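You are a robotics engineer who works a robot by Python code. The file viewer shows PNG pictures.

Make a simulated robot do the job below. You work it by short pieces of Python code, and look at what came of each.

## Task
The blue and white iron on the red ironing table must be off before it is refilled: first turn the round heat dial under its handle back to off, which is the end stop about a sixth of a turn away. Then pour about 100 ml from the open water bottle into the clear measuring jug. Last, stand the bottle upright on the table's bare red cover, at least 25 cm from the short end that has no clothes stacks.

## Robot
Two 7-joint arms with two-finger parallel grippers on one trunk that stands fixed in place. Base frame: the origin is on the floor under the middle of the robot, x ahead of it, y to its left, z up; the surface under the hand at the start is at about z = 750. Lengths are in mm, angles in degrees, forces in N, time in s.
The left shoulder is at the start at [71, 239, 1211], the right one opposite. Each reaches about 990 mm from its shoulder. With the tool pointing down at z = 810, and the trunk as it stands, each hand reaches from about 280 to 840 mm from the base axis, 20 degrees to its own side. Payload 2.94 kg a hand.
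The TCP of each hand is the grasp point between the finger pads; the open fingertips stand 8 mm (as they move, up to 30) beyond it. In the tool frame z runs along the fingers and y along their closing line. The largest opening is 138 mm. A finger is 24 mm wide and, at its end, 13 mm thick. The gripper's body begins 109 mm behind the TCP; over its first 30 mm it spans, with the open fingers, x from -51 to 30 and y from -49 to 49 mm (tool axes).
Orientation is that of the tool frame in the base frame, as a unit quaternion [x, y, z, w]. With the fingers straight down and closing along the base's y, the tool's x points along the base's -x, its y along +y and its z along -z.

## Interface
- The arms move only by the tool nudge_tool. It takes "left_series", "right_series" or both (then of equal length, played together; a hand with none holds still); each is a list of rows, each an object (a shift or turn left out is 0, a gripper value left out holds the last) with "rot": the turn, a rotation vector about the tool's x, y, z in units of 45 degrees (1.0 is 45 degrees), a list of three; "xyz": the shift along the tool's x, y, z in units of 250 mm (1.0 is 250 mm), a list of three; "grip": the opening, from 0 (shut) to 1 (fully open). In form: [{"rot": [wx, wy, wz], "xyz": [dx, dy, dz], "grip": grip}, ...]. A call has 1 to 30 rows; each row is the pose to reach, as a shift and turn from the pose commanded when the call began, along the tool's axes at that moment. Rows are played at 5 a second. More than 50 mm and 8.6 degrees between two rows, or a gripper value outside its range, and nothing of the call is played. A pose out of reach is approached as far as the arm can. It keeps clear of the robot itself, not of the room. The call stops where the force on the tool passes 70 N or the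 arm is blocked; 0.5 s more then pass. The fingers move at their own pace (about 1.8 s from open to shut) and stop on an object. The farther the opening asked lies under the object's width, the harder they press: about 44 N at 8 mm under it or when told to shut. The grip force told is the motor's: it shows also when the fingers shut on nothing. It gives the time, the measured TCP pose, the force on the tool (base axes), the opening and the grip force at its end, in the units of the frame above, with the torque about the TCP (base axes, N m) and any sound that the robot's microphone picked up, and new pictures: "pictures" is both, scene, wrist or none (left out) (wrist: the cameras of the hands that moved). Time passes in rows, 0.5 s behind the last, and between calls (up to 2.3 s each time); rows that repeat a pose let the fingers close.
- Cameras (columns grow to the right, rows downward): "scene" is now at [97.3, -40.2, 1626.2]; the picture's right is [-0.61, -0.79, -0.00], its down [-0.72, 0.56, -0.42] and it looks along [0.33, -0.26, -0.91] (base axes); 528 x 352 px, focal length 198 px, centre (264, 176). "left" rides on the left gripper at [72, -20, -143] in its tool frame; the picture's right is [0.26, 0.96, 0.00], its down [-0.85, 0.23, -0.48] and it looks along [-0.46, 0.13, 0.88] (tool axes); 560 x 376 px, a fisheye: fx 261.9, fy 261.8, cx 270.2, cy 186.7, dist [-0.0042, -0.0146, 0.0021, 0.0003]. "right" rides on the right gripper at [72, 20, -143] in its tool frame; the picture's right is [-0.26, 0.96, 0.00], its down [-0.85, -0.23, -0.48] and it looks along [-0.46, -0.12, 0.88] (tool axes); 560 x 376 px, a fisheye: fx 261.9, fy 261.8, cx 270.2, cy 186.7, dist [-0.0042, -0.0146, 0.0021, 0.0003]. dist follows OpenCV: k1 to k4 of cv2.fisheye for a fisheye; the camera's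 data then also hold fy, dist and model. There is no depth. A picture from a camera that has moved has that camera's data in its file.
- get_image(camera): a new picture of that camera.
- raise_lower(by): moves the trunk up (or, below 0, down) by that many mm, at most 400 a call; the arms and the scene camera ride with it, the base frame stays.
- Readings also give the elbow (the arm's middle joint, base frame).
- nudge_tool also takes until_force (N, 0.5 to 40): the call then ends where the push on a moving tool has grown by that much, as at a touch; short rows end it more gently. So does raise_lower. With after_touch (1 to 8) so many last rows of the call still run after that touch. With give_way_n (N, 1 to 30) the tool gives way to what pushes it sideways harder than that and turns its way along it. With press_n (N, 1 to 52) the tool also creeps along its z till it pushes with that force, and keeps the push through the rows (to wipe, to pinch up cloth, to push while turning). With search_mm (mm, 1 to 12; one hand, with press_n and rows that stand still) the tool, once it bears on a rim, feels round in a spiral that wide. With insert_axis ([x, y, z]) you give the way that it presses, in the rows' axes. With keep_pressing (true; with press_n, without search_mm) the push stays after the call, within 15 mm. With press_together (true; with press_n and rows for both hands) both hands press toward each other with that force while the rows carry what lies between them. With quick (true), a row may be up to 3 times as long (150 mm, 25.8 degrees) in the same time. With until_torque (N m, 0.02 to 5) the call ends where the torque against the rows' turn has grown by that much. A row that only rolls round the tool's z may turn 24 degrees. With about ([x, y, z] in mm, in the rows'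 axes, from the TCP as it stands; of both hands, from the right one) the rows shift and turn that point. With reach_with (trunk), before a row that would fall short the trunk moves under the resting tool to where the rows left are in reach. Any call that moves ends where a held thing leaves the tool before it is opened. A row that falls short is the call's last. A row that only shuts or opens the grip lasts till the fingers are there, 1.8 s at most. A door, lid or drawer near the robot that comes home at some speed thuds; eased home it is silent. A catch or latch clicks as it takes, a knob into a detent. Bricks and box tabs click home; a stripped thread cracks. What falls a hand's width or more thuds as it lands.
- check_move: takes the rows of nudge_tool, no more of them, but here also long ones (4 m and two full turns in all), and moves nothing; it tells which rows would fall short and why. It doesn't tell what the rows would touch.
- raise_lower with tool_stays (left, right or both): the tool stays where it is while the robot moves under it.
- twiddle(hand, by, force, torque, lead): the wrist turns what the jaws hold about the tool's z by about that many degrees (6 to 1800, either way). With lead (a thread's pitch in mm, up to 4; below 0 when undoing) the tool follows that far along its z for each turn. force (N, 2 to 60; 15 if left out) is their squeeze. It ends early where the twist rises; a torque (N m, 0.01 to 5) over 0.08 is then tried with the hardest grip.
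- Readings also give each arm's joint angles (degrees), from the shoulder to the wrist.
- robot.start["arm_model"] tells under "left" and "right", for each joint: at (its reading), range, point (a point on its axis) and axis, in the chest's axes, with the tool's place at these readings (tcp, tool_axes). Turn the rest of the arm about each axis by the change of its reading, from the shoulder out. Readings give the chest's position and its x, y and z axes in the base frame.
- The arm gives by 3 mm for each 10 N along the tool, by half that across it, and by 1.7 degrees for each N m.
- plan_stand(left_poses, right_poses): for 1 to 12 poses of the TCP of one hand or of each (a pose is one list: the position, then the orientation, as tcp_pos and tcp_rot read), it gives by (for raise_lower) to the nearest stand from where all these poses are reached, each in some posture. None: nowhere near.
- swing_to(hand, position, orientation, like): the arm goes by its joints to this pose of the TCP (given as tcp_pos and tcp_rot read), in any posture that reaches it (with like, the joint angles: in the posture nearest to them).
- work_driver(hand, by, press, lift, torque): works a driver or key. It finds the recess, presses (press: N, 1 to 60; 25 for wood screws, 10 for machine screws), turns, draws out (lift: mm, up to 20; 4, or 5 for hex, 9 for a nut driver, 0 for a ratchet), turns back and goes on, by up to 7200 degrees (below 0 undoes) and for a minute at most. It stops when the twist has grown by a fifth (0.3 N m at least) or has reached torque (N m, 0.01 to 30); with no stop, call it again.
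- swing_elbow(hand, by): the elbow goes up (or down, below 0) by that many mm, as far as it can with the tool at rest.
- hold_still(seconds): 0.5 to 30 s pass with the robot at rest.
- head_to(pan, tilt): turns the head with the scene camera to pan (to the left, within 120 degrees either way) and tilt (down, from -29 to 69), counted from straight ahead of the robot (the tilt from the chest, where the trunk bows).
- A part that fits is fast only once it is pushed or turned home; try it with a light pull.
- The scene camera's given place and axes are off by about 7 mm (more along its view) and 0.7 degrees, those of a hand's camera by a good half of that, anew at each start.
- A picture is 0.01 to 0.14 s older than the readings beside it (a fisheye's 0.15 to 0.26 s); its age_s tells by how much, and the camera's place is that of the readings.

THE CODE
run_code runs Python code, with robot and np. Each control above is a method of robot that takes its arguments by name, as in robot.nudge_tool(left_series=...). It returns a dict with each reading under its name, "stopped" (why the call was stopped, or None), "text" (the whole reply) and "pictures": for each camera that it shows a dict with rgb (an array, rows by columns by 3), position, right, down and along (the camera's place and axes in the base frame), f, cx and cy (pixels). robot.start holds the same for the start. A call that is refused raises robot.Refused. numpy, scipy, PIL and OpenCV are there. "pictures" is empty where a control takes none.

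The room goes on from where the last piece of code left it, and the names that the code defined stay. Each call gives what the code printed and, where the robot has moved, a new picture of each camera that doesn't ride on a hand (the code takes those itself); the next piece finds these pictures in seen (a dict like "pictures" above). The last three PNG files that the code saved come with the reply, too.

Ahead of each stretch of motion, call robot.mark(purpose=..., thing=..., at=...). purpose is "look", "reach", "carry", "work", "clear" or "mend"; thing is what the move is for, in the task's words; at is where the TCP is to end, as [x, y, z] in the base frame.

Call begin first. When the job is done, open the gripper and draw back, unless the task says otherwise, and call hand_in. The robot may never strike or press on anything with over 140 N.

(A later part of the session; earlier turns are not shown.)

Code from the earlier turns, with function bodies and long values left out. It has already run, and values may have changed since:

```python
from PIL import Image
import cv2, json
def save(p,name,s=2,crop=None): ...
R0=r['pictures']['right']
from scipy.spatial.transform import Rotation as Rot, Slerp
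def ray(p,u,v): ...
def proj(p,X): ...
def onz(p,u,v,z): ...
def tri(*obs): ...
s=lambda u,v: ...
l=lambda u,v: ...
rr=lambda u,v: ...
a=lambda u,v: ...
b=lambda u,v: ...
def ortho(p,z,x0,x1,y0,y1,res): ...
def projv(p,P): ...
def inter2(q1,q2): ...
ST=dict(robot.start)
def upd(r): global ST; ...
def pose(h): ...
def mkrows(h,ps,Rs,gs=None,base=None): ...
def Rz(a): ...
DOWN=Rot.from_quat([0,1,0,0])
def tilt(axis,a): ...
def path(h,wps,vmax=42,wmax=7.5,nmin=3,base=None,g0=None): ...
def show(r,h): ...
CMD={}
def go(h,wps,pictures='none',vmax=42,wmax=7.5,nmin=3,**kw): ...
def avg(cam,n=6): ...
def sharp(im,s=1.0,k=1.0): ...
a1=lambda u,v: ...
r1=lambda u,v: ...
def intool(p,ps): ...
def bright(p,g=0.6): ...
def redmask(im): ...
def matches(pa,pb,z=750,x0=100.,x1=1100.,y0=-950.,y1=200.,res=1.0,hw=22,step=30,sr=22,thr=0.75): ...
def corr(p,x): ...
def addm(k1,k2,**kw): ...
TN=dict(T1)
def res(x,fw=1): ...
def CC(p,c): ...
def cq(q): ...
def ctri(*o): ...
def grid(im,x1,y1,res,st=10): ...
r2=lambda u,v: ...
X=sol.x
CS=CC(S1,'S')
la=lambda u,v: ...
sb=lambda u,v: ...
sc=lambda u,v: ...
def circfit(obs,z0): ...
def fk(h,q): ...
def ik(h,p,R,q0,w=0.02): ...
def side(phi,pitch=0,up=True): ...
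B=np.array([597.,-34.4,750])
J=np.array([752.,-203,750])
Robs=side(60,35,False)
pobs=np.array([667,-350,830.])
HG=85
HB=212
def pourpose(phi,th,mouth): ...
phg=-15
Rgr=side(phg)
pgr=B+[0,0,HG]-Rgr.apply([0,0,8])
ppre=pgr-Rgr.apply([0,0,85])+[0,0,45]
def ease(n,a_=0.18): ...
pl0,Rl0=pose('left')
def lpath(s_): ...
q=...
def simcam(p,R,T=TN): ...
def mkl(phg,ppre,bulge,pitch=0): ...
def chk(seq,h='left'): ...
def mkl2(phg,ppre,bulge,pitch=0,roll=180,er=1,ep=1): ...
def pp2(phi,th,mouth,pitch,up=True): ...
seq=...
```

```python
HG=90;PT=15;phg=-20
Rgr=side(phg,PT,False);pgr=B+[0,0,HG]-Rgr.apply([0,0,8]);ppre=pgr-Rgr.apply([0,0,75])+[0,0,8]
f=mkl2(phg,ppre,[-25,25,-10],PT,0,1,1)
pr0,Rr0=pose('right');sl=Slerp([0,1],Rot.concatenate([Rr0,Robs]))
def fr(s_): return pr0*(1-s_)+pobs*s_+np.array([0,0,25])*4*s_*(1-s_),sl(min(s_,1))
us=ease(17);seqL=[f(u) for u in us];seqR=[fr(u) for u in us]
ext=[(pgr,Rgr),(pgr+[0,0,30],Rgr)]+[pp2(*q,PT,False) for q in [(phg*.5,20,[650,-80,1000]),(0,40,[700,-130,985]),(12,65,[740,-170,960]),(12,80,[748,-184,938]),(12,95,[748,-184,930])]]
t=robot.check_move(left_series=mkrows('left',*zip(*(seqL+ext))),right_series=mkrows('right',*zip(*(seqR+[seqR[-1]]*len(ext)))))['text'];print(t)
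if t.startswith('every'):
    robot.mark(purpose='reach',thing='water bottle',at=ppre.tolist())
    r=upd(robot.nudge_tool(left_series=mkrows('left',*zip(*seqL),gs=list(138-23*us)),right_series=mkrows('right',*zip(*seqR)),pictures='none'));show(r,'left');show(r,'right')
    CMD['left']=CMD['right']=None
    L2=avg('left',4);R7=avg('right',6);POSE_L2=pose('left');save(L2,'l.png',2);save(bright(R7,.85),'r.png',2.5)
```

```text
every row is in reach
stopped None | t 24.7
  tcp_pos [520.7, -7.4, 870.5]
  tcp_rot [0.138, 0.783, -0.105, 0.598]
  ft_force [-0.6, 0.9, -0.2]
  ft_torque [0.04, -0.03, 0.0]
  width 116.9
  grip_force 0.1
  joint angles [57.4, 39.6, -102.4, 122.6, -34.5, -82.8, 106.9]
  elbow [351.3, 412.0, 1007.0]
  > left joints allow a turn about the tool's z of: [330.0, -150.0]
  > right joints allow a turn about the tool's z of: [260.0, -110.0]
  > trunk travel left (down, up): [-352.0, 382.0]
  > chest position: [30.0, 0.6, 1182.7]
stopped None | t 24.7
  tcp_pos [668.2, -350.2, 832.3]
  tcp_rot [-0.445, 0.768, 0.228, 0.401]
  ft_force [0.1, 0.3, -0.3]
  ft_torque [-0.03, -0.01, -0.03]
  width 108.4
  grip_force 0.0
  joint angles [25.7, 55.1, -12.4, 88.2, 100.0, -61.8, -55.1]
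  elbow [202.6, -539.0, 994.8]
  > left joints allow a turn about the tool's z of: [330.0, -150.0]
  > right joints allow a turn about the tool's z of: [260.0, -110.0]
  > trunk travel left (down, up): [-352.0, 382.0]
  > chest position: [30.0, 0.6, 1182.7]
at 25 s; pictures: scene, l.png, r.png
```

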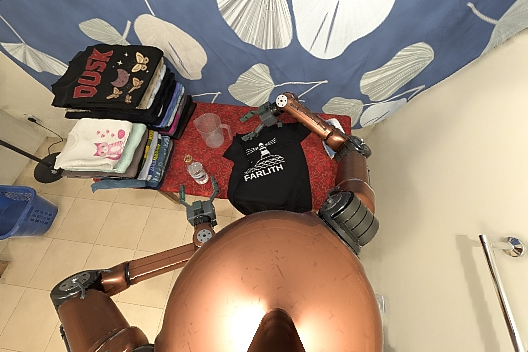

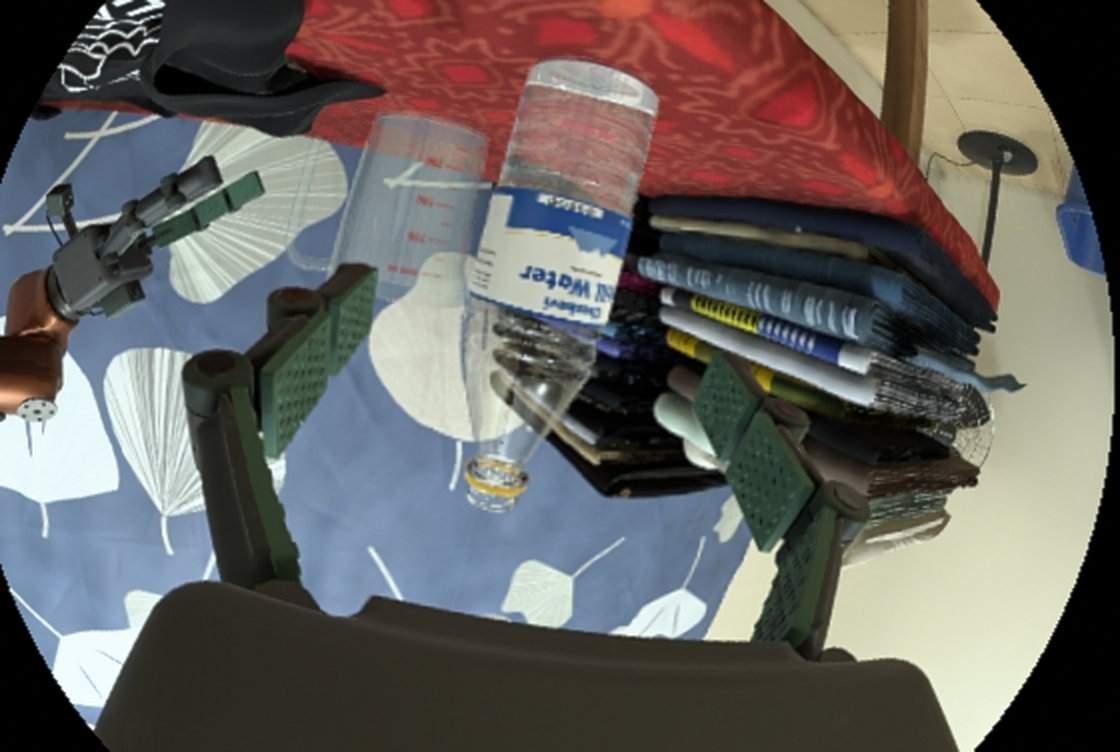

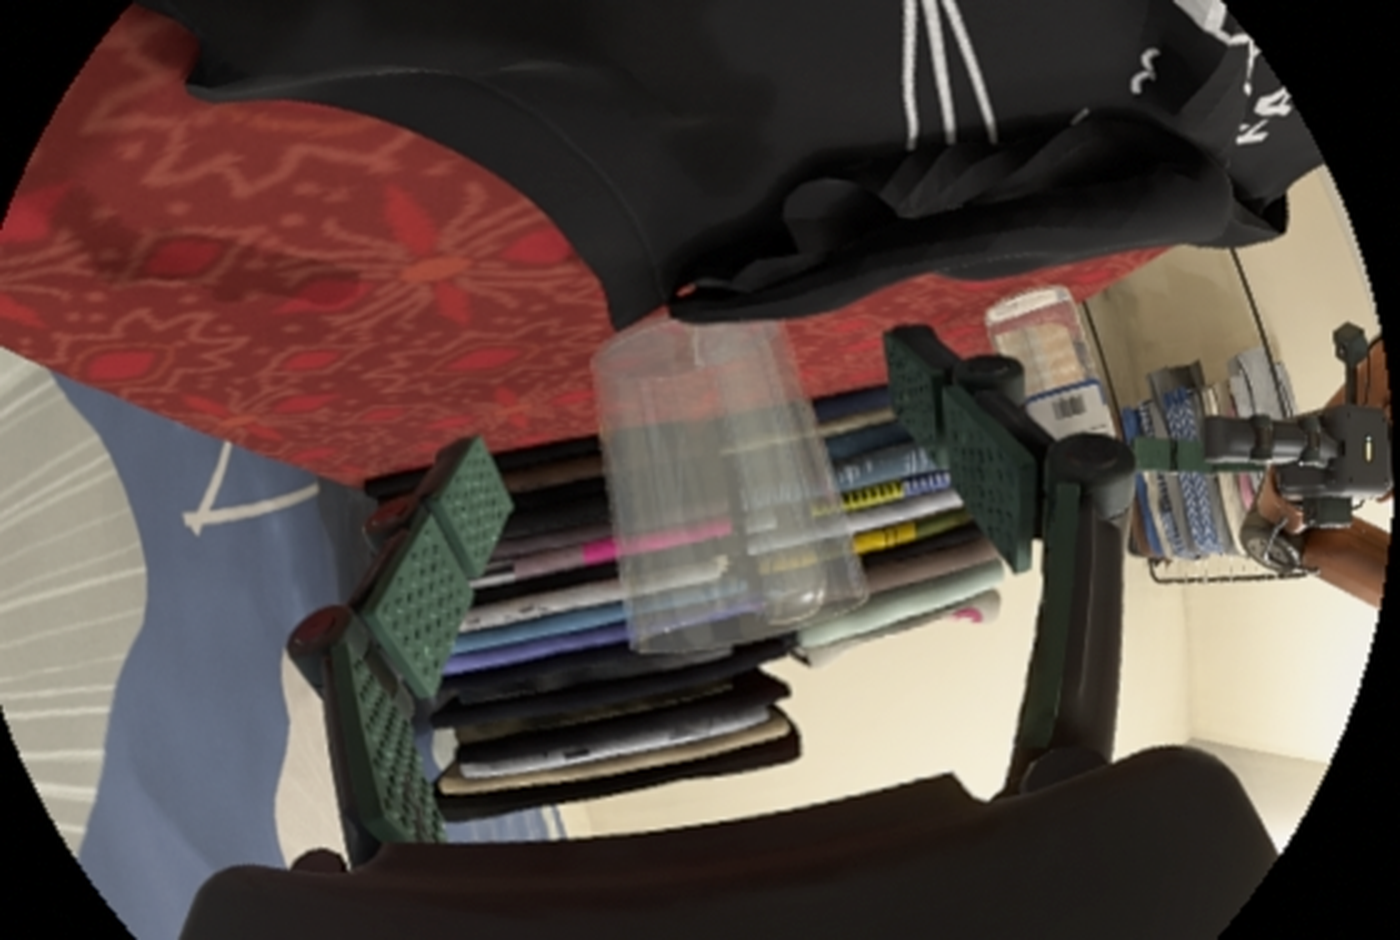

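```python
L2=avg('left',8)
def vview(p,C,z0,z1,hw,res,off=0,st=10,g=True):
    d=np.array(C[:2])-p['position'][:2];d/=np.linalg.norm(d);e=np.array([d[1],-d[0]])
    zs=np.arange(z1,z0,-res);ss=np.arange(-hw,hw,res);Z,S_=np.meshgrid(zs,ss,indexing='ij')
    P=np.stack([C[0]+e[0]*S_+off*d[0],C[1]+e[1]*S_+off*d[1],Z],-1);uv=projv(p,P)
    im=cv2.remap(p['rgb'],uv[...,0].astype('f4'),uv[...,1].astype('f4'),cv2.INTER_CUBIC)
    if g:
        for k in range(0,im.shape[0],int(st/res)):
            cv2.putText(im,str(int(z1-k*res)),(2,k+4),0,.4,(255,255,0))
            for j in range(0,im.shape[1],int(st/res)): cv2.circle(im,(j,k),1,(0,255,0) if abs(j*res-hw)>1 else (255,0,255),-1)
    return im
CL2=CC(L2,'L');CR7=CC(R7,'R')
Image.fromarray(vview(CL2,B,720,980,60,.2)).save('a.png')
q=dict(CL2);q['rgb']=sharp(CL2['rgb'])
Image.fromarray(np.hstack([vview(q,J,720,920,80,.2),vview(bright(CR7,.8),J,720,920,80,.2)])).save('b.png')
print(CL2['position'],CR7['position'])
print(tri(la(558,163),sb(213,703),(CL2,497/2-.5,476/2-.5)))
Image.fromarray(np.hstack([vview(CC(R0,'R'),B,700,1000,60,1/3),vview(CS,B,700,1000,60,1/3),vview(CR7,B,700,1000,60,1/3)])).save('c.png')
```

```text
[368.07  27.21 834.27] [ 577.2  -471.13  851.58]
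(array([599.83, -34.28, 943.27]), [0.9, 0.8, 0.5])
at 25 s; pictures: a.png, b.png, c.png
```

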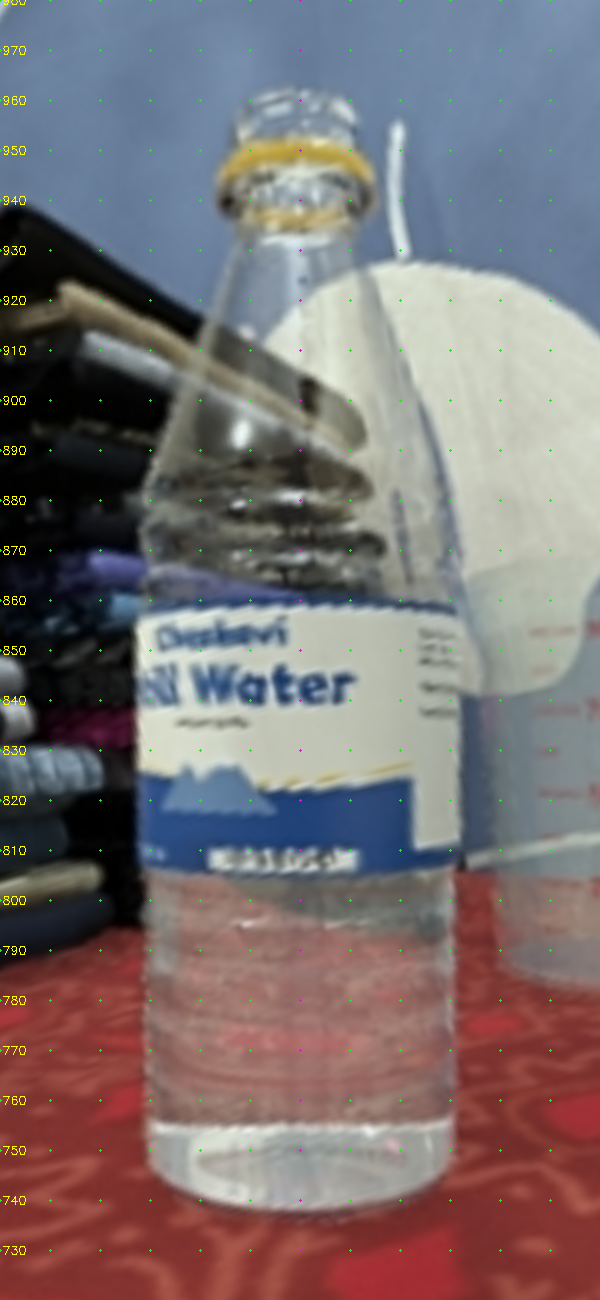

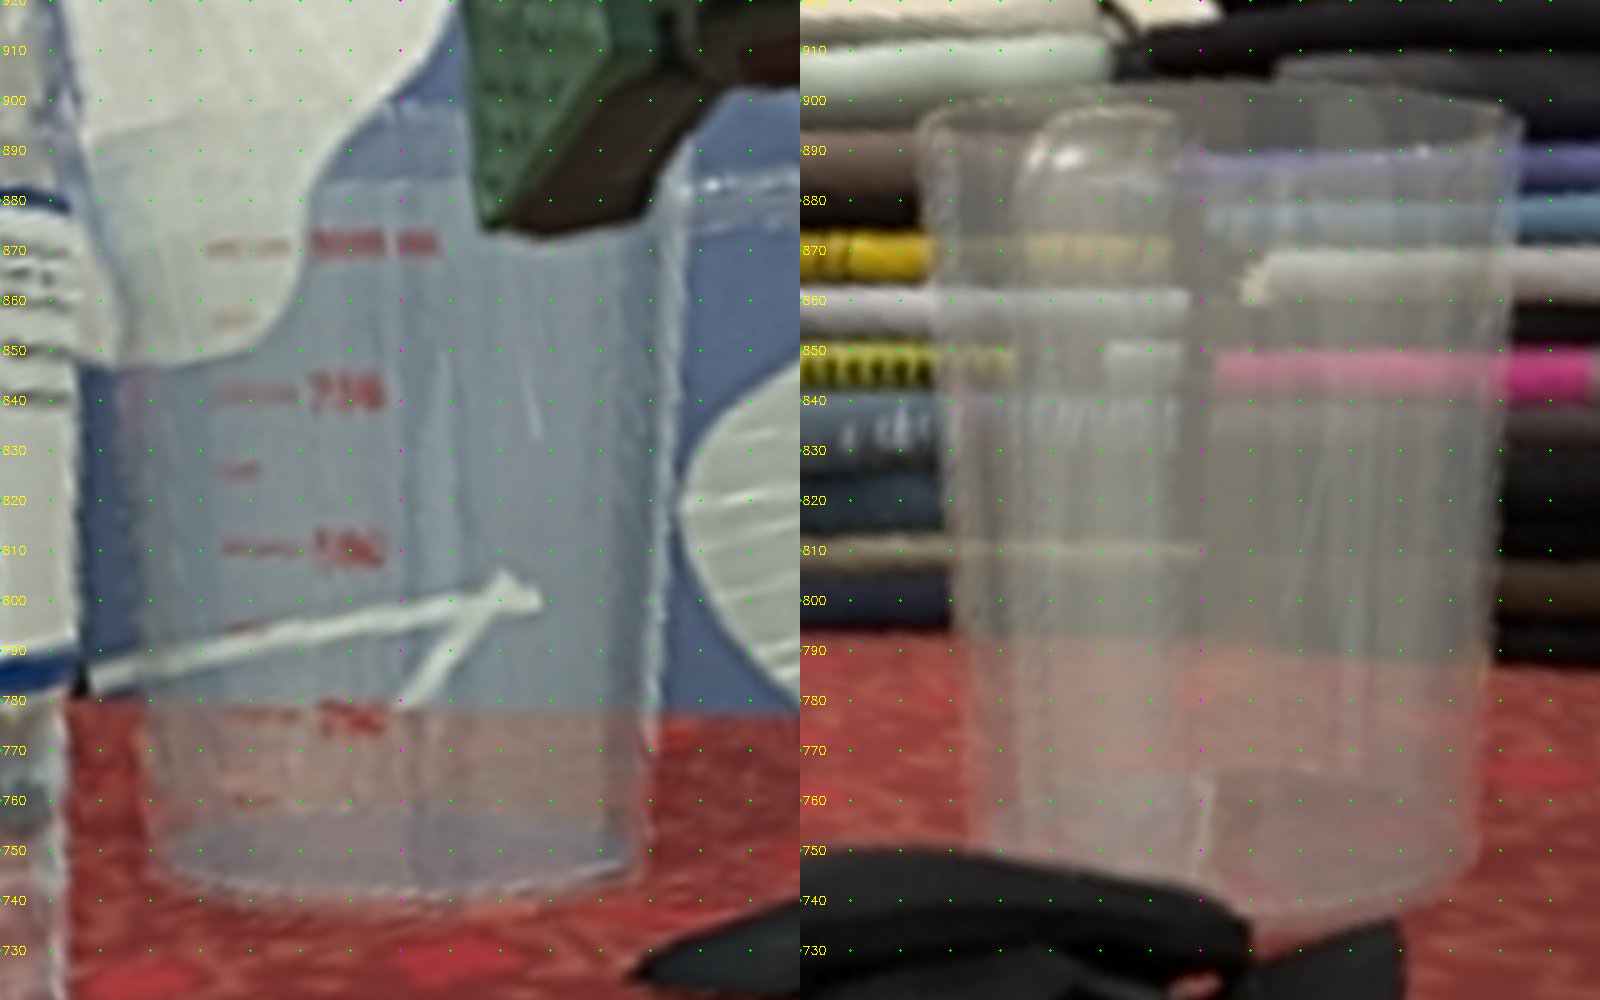

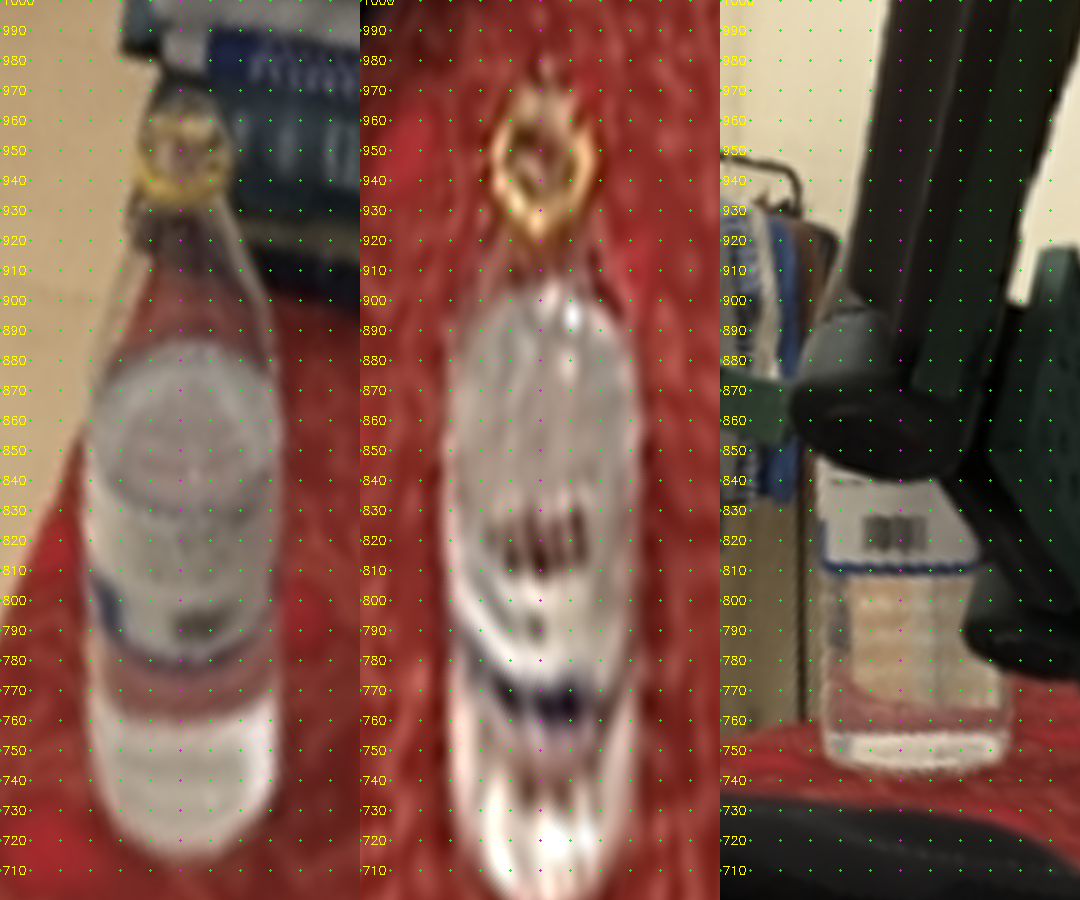

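```python
B=np.array([600,-35.2,750.]);J=np.array([755,-205.5,750.]);HB=206;HG=88
def weigh(t=2):
    r=upd(robot.hold_still(seconds=t));return r
r=weigh(2);print(r['text']);W0=r
pgr=B+[0,0,HG]-Rgr.apply([0,0,10])
robot.mark(purpose='reach',thing='water bottle',at=pgr.tolist())
r=go('left',[(pgr,Rgr,84)],vmax=20)
L3=avg('left',3);save(L3,'l.png',2)
POSE_L3=pose('left');TL=intool(CC(L3,'L'),POSE_L3)
print(TL['position'])
```

```text
clock: 26.7
left_tcp_pos: [520.8, -7.4, 870.8]
left_tcp_rot: [0.139, 0.782, -0.105, 0.598]
left_ft_force: [0.8, 0.9, -0.1]
left_mean force: [-0.19, -0.07, -0.01]
left_ft_torque: [-0.02, -0.03, 0.07]
left_width: 116.9
left_grip_force: 0.0
left_joint angles: [57.4, 39.6, -102.4, 122.7, -34.4, -82.7, 106.9]
left_elbow: [351.3, 412.0, 1007.0]
right_tcp_pos: [668.3, -350.4, 832.1]
right_tcp_rot: [-0.446, 0.768, 0.228, 0.4]
right_ft_force: [0.1, 0.6, -0.6]
right_mean force: [-0.06, 0.11, 0.01]
right_ft_torque: [0.01, -0.02, 0.0]
right_width: 108.4
right_grip_force: 0.0
right_joint angles: [25.8, 55.1, -12.3, 88.0, 100.1, -61.9, -55.2]
right_elbow: [202.6, -539.0, 994.8]
trunk travel left (down, up): [-352.0, 382.0]
chest position: [30.0, 0.6, 1182.7]
chest axes: [[0.9965, 0.0, -0.0839], [0.0, 1.0, 0.0002], [0.0839, -0.0002, 0.9965]]
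head pan, tilt: [-37.9, 65.2]
stopped None | t 28.2
  tcp_pos [590.9, -32.7, 839.4]
  tcp_rot [0.135, 0.782, -0.108, 0.599]
  ft_force [-0.3, -0.4, 0.5]
  ft_torque [-0.01, -0.02, 0.0]
  width 83.8
  grip_force 0.0
  joint angles [59.7, 35.7, -100.0, 108.6, -31.7, -73.0, 112.0]
  elbow [366.5, 388.0, 1009.3]
  > left joints allow a turn about the tool's z of: [330.0, -140.0]
  > trunk travel left (down, up): [-352.0, 382.0]
  > chest position: [29.2, 0.1, 1180.9]
[  75.5   -20.43 -141.37]
at 28 s; pictures: scene, l.png
```

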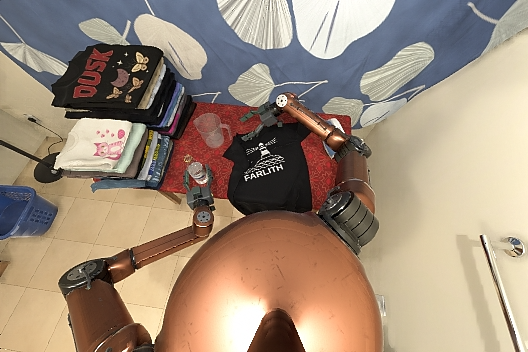

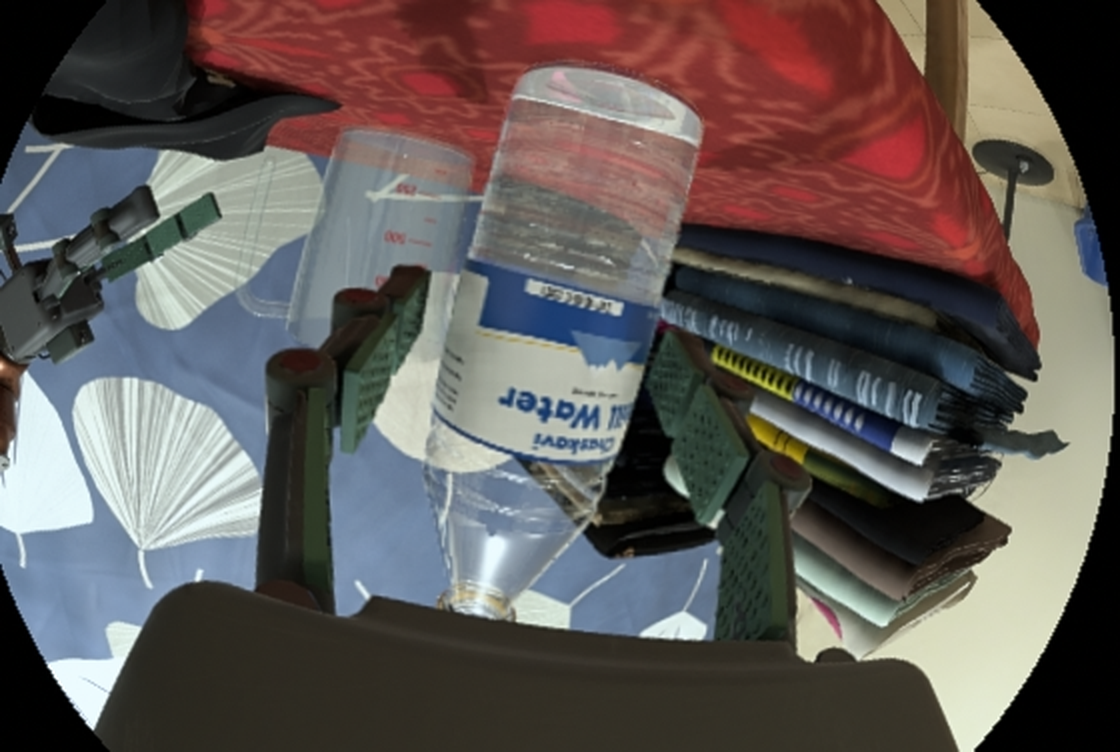

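```python
r=upd(robot.nudge_tool(left_series=[{'grip':58/138}],pictures='none'));show(r,'left')
POSE_G=pose('left');CMD_G=CMD['left']
if r['left_grip_force']>12:
    pup=pgr+[10,-8,32]
    robot.mark(purpose='carry',thing='water bottle',at=pup.tolist())
    r=go('left',[(pgr+[1,-1,12],Rgr,None),(pup,Rgr,None)],vmax=10)
    r=weigh(3);print(r['left_mean force'],r['left_ft_torque']);W1=r
L4=avg('left',4);POSE_L4=pose('left');save(L4,'l.png',2);R8=avg('right',6);save(bright(R8,.85),'r.png',2)
```

```text
stopped None | t 29.5
  tcp_pos [591.4, -32.3, 839.0]
  tcp_rot [0.134, 0.782, -0.107, 0.599]
  ft_force [1.7, 0.2, 0.3]
  ft_torque [-0.05, -0.05, 0.03]
  width 61.2
  grip_force 15.3
  joint angles [59.6, 35.7, -99.9, 108.5, -31.8, -72.9, 112.0]
  elbow [366.5, 388.0, 1009.3]
  > left joints allow a turn about the tool's z of: [330.0, -140.0]
  > trunk travel left (down, up): [-352.0, 382.0]
  > chest position: [29.4, 0.1, 1180.9]
stopped None | t 30.9
  tcp_pos [600.2, -39.1, 870.3]
  tcp_rot [0.135, 0.783, -0.107, 0.598]
  ft_force [1.7, 0.0, -3.3]
  ft_torque [0.04, 0.02, 0.02]
  width 61.2
  grip_force 15.8
  joint angles [62.3, 36.2, -97.8, 111.6, -27.5, -73.8, 109.0]
  elbow [376.1, 385.7, 1025.2]
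  > left joints allow a turn about the tool's z of: [330.0, -140.0]
  > trunk travel left (down, up): [-352.0, 382.0]
  > chest position: [29.6, -0.0, 1180.9]
[0.11, -0.09, -3.18] [0.03, 0.03, -0.02]
at 34 s; pictures: scene, l.png, r.png
```

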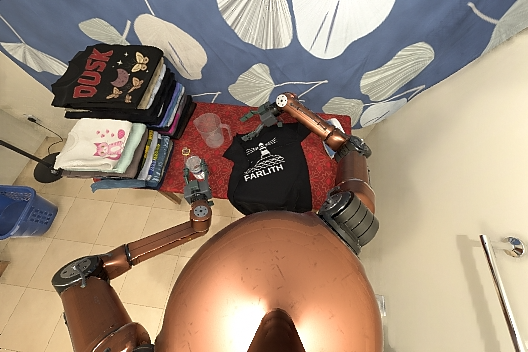

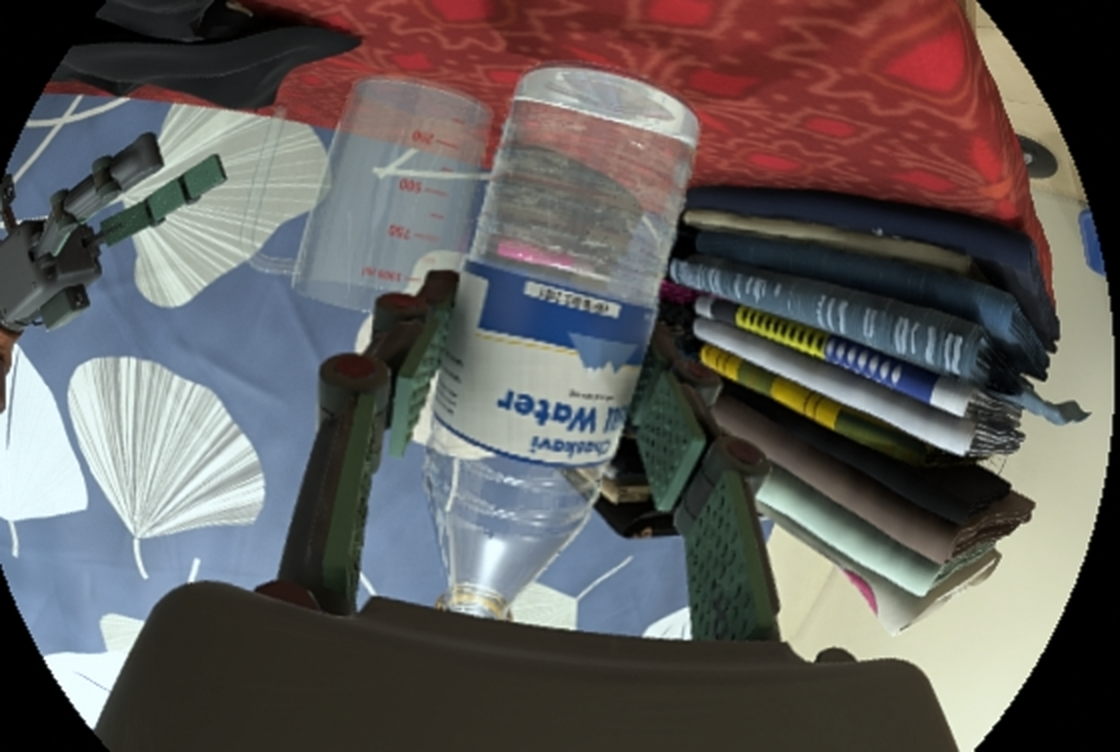

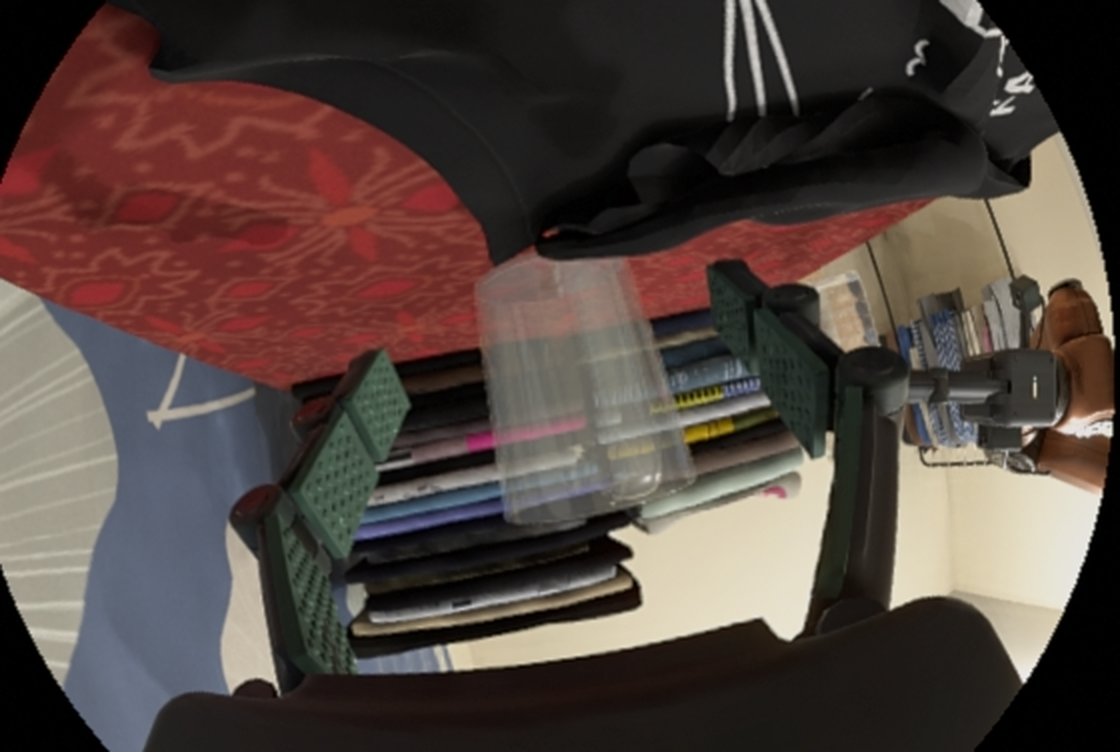

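```python
hs=np.arange(2.5,206,1.);prof=lambda h:np.interp(h,[0,5,122,183,190,206],[27,30.7,30.7,12,11,11])
def retained(th,head=0):
    t=np.radians(th);lev=206*np.cos(t)-11*np.sin(t)+head;r_=prof(hs);d=np.clip((lev-hs*np.cos(t))/np.sin(t)/r_,-1,1)
    return (r_**2*(np.pi/2+np.arcsin(d)+d*np.sqrt(1-d*d))).sum()/1000
print([(th,round(retained(th)),round(retained(th,4))) for th in [1,60,65,70,72,74,76,77,78,79,80,81,82,83,84,85,86,88,90]])
# bottle in tool frame
Rgc=Rgr;bax=Rgc.inv().apply([0,0,1]);bmouth=Rgc.inv().apply(B+[0,0,HB]-pgr)
def pp3(phi,th,mouth):
    R=tilt(Rz(phi).apply([1,0,0]),th)*side(phi,PT,False);return np.array(mouth)-R.apply(bmouth),R
PHI=10;TD=Rz(PHI).apply([0,-1,0]);MO=J-TD*16;MO[2]=940
def clear(p,R):
    m=p+R.apply(bmouth);ax=R.apply(bax);a_=np.radians(np.arange(0,360,3));best=1e9
    for z,rad in [(893,60),(850,57),(800,53)]:
        rr_=rad+(18*np.exp(-((np.degrees(a_)-45)/14)**2) if z>890 else 0)
        P=np.stack([J[0]+rr_*np.cos(a_),J[1]+rr_*np.sin(a_),np.full_like(a_,z)],1)-m;h=P@ax+206;rho=np.linalg.norm(P-np.outer(P@ax,ax),axis=1)
        hh=np.arange(0,207,2);ro=prof(hh)+1.5+4*(abs(hh-192)<4)
        dd=np.hypot(h[:,None]-hh,np.maximum(rho[:,None]-ro,0));best=min(best,dd.min())
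    bot=m-206*ax
    return round(best),bot.round(),round((bot[:2]-[661,135])@[.628,.778])
m0=pup+Rgr.apply(bmouth);m1=MO+[0,0,8]
def cpath(s_):
    m=m0*(1-s_)+m1*s_+np.array([0,0,22])*4*s_*(1-s_)
    return pp3(phg+(PHI-phg)*s_,70*s_,m)
for u in np.linspace(0,1,9): print(u,cpath(u)[0].round(),clear(*cpath(u)))
def mo(th): return MO+[0,0,np.interp(th,[70,78,84],[8,-2,-6])]
for th in (70,75,80,85): print(th,clear(*pp3(PHI,th,mo(th))))
print(chk([cpath(u) for u in ease(16)]+[pp3(PHI,th,mo(th)) for th in (75,80,85,90)]))
```

```text
[(1, 457, 457), (60, 447, 452), (65, 440, 448), (70, 423, 437), (72, 412, 430), (74, 399, 419), (76, 380, 405), (77, 369, 396), (78, 355, 386), (79, 340, 373), (80, 322, 358), (81, 303, 341), (82, 283, 322), (83, 262, 302), (84, 242, 282), (85, 221, 261), (86, 200, 240), (88, 158, 198), (90, 117, 156)]
0.0 [601. -40. 873.] (125, array([610., -43., 782.]), -171)
0.125 [623. -42. 879.] (108, array([637., -31., 789.]), -145)
0.25 [644. -44. 884.] (92, array([659., -19., 798.]), -121)
0.375 [662. -46. 890.] (79, array([677.,  -8., 809.]), -101)
0.5 [677. -50. 895.] (67, array([691.,   1., 821.]), -85)
0.625 [691. -55. 900.] (55, array([702.,   8., 835.]), -73)
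0.75 [703. -62. 904.] (41, array([710.,  10., 849.]), -67)
0.875 [714. -72. 907.] (26, array([715.,   8., 864.]), -65)
1.0 [724. -85. 909.] (11, array([719.,   1., 878.]), -68)
70 (11, array([719.,   1., 878.]), -68)
75 (12, array([718.,   6., 888.]), -65)
80 (13, array([717.,  10., 901.]), -62)
85 (15, array([717.,  12., 916.]), -61)
every row is in reach
at 34 s; pictures: scene
```

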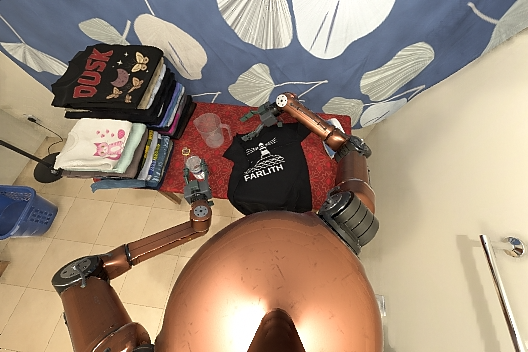

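```python
def mo(th): return MO+[0,0,np.interp(th,[66,70,78,84],[14,9,0,-5])]
def cpath(s_):
    k=1-(1-s_)**1.3;m=m0*(1-k)+mo(66)*k;m[2]=m0[2]*(1-s_)+mo(66)[2]*s_+22*4*s_*(1-s_)
    return pp3(phg+(PHI-phg)*s_,66*s_,m)
seq=[cpath(u) for u in ease(18,.3)];print([clear(*q)[0] for q in seq])
def play(h,seq,**kw):
    r=upd(robot.nudge_tool(**{h+'_series':mkrows(h,*zip(*seq),base=CMD.get(h))},**kw));CMD[h]=None if r['stopped'] else seq[-1];return r
robot.mark(purpose='carry',thing='water bottle',at=seq[-1][0].tolist())
r=play('left',seq,pictures='none');show(r,'left')
def state():
    p,R=pose('left');return round(np.degrees(np.arccos(R.apply(bax)[2])),2),p+R.apply(bmouth)
print(state())
L5=avg('left',4);save(L5,'l.png',2);R9=avg('right',8);S2=avg('scene',3)
Image.fromarray(vview(bright(CC(R9,'R'),.8),J,720,1000,160,.3)).save('r.png');save(S2,'s.png',10,(150,85,250,185))
```

```text
[124, 119, 112, 102, 90, 78, 66, 56, 47, 40, 33, 27, 22, 17, 14, 12, 11, 11]
stopped None | t 38.7
  tcp_pos [723.8, -87.2, 906.5]
  tcp_rot [0.272, 0.693, 0.473, 0.471]
  ft_force [-0.1, -0.1, -2.8]
  ft_torque [-0.07, 0.06, 0.03]
  width 61.2
  grip_force 16.0
  joint angles [80.6, 0.0, -103.8, 63.1, 8.7, -101.3, 57.3]
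  elbow [406.4, 131.4, 1063.0]
  > left joints allow a turn about the tool's z of: [260.0, -140.0]
  > trunk travel left (down, up): [-352.0, 382.0]
  > chest position: [29.5, -0.2, 1181.4]
(np.float64(65.78), array([ 751.63, -189.18,  953.82]))
at 39 s; pictures: scene, l.png, r.png, s.png
```

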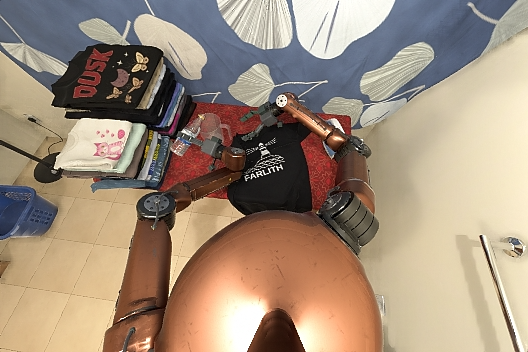

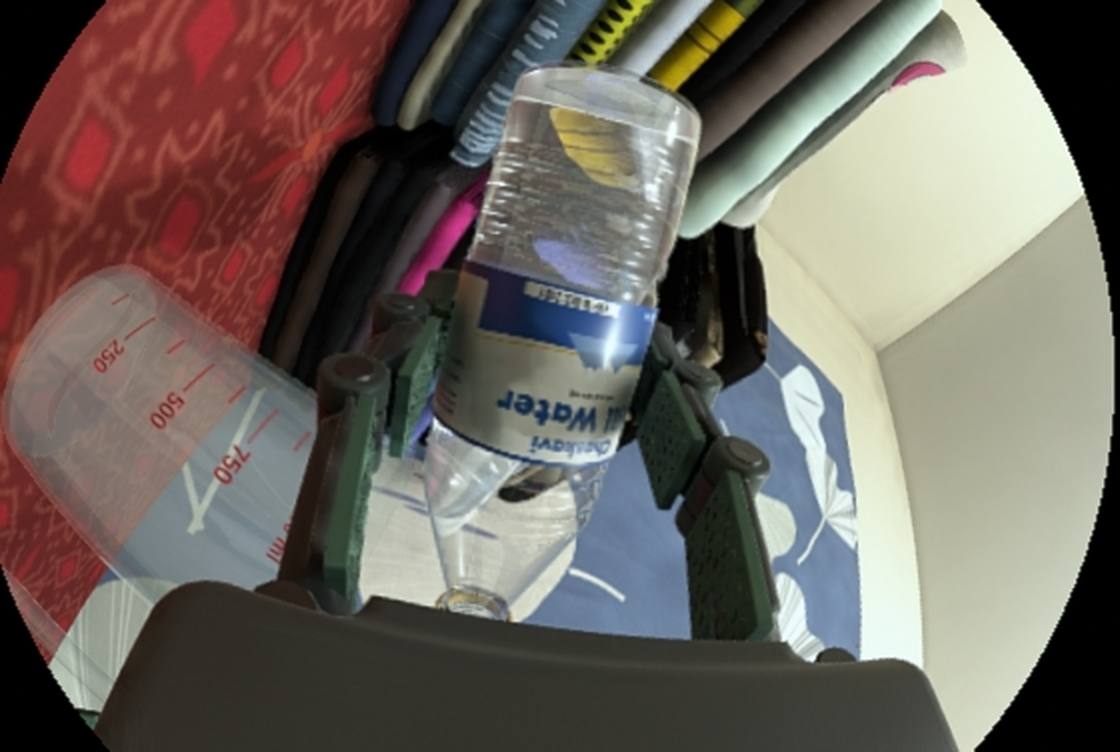

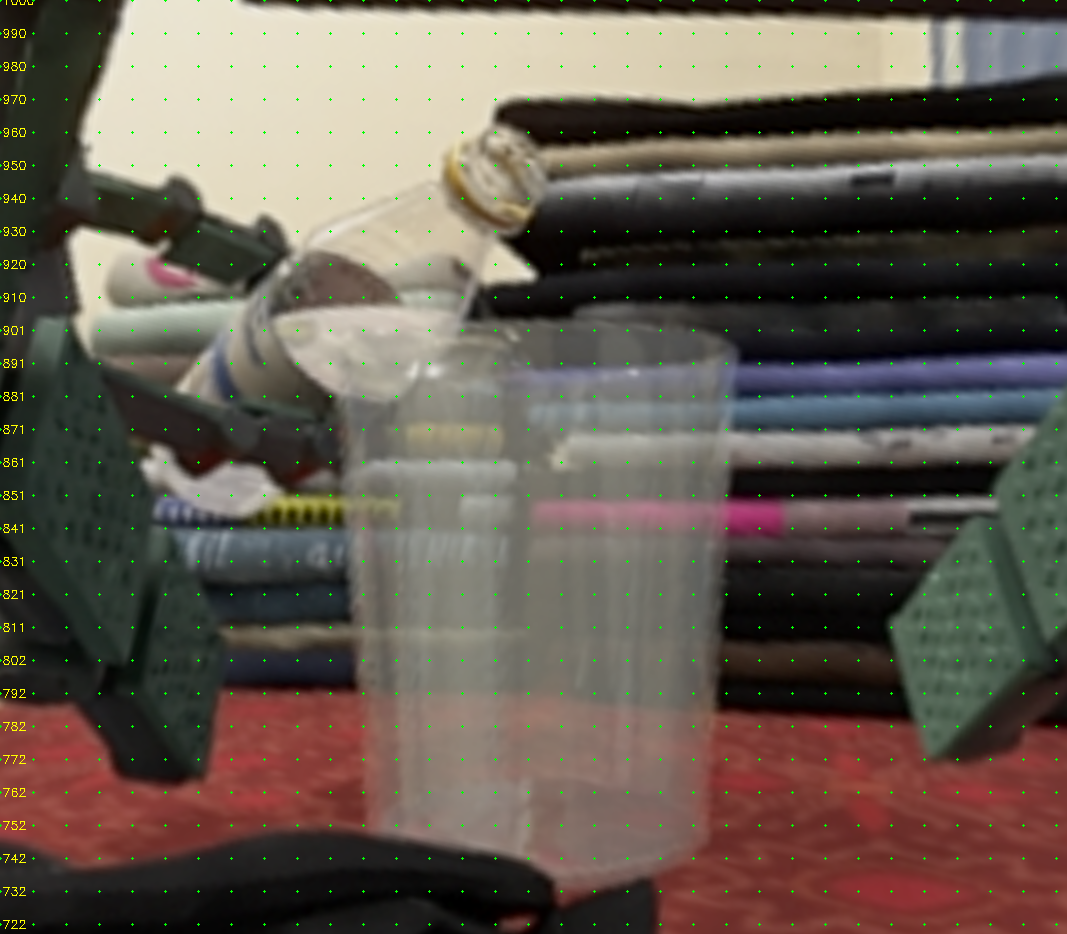

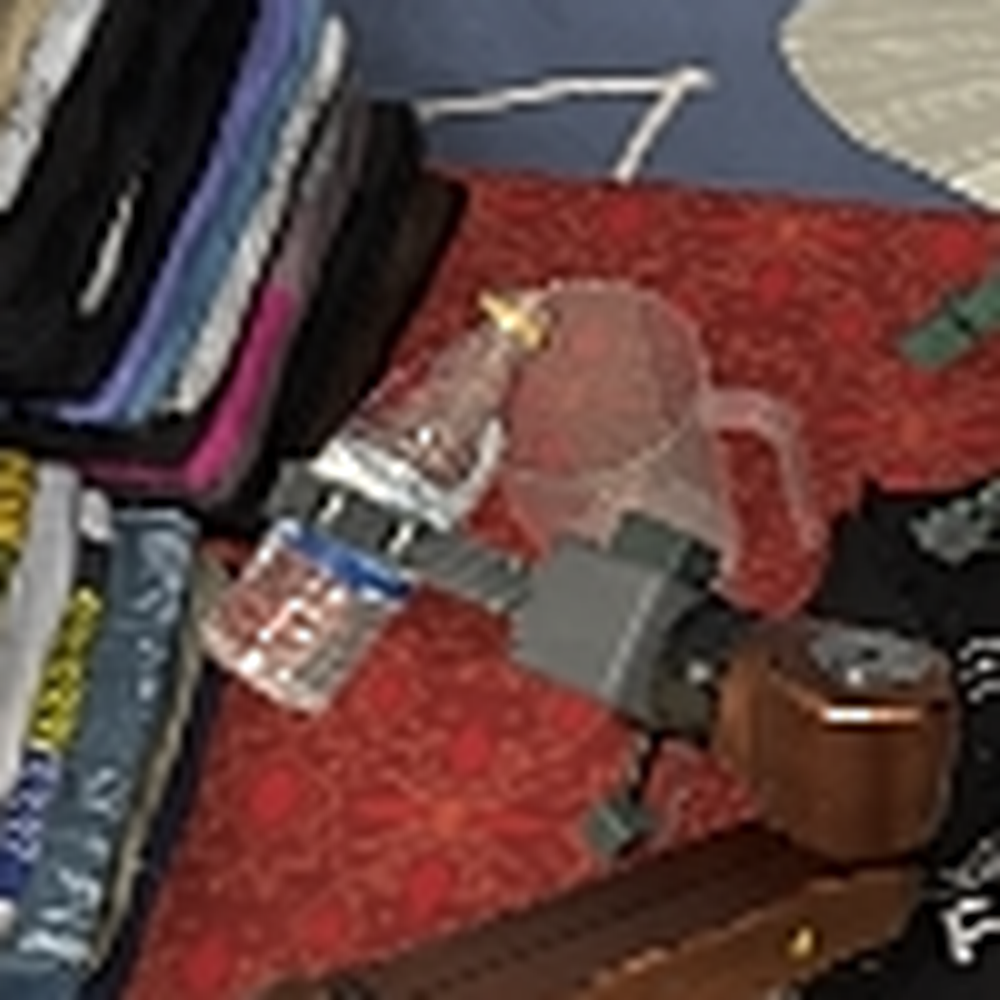

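```python
LOG=[]
def snap():
    rR=robot.get_image(camera='right');rL=robot.get_image(camera='left')
    LOG.append((ST['clock'],state()[0],rR['pictures']['right'],rL['pictures']['left']));return LOG[-1]
def jv(p,g=False): return vview(CC(p,'R'),J,730,790,55,.5,g=g).astype('f4')
REF=jv(R9)
def change(p):
    d=cv2.GaussianBlur(jv(p)-REF,(0,0),4);return float(np.abs(d[55:100,120:200]).mean())
TH=66
def tiltto(th,n,a_=.25):
    global TH
    r=play('left',[pp3(PHI,t,mo(t)) for t in TH+(th-TH)*ease(n,a_)],pictures='none');TH=th
    print(r['clock'],r['stopped'],state(),r['left_ft_force'],[l_ for l_ in r['text'].split('\n') if 'sound' in l_ or 'hear' in l_]);return r
robot.mark(purpose='work',thing='pour water from the bottle into the measuring jug',at=pp3(PHI,86,mo(86))[0].tolist())
tiltto(79,10);c=change(snap()[2]);print(c)
if c<4: tiltto(83,7)
print(change(snap()[2]))
r=weigh(1.5);print(r['clock'],r['left_mean force']);print(change(snap()[2]))
def sheet(items,name='r.png'):
    Image.fromarray(np.vstack([np.hstack([vview(bright(CC(e[2],'R'),.8),J,720,970,80,1/3) for e in items]),np.hstack([vview(CC(e[3],'L'),J,700,820,80,1/3) for e in items])])).save(name)
sheet(LOG[-3:]);save(LOG[-1][3],'l.png',2)
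```

```text
40.8 None (np.float64(78.46), array([ 751.24, -189.43,  938.41])) [0.2, -0.4, -3.9] []
2.9820735454559326
43.1 None (np.float64(82.65), array([ 750.72, -188.64,  935.85])) [-0.1, 0.0, -3.4] []
10.205254554748535
45.9 [-0.11, 0.37, -3.23]
9.497404098510742
at 47 s; pictures: scene, r.png, l.png
```

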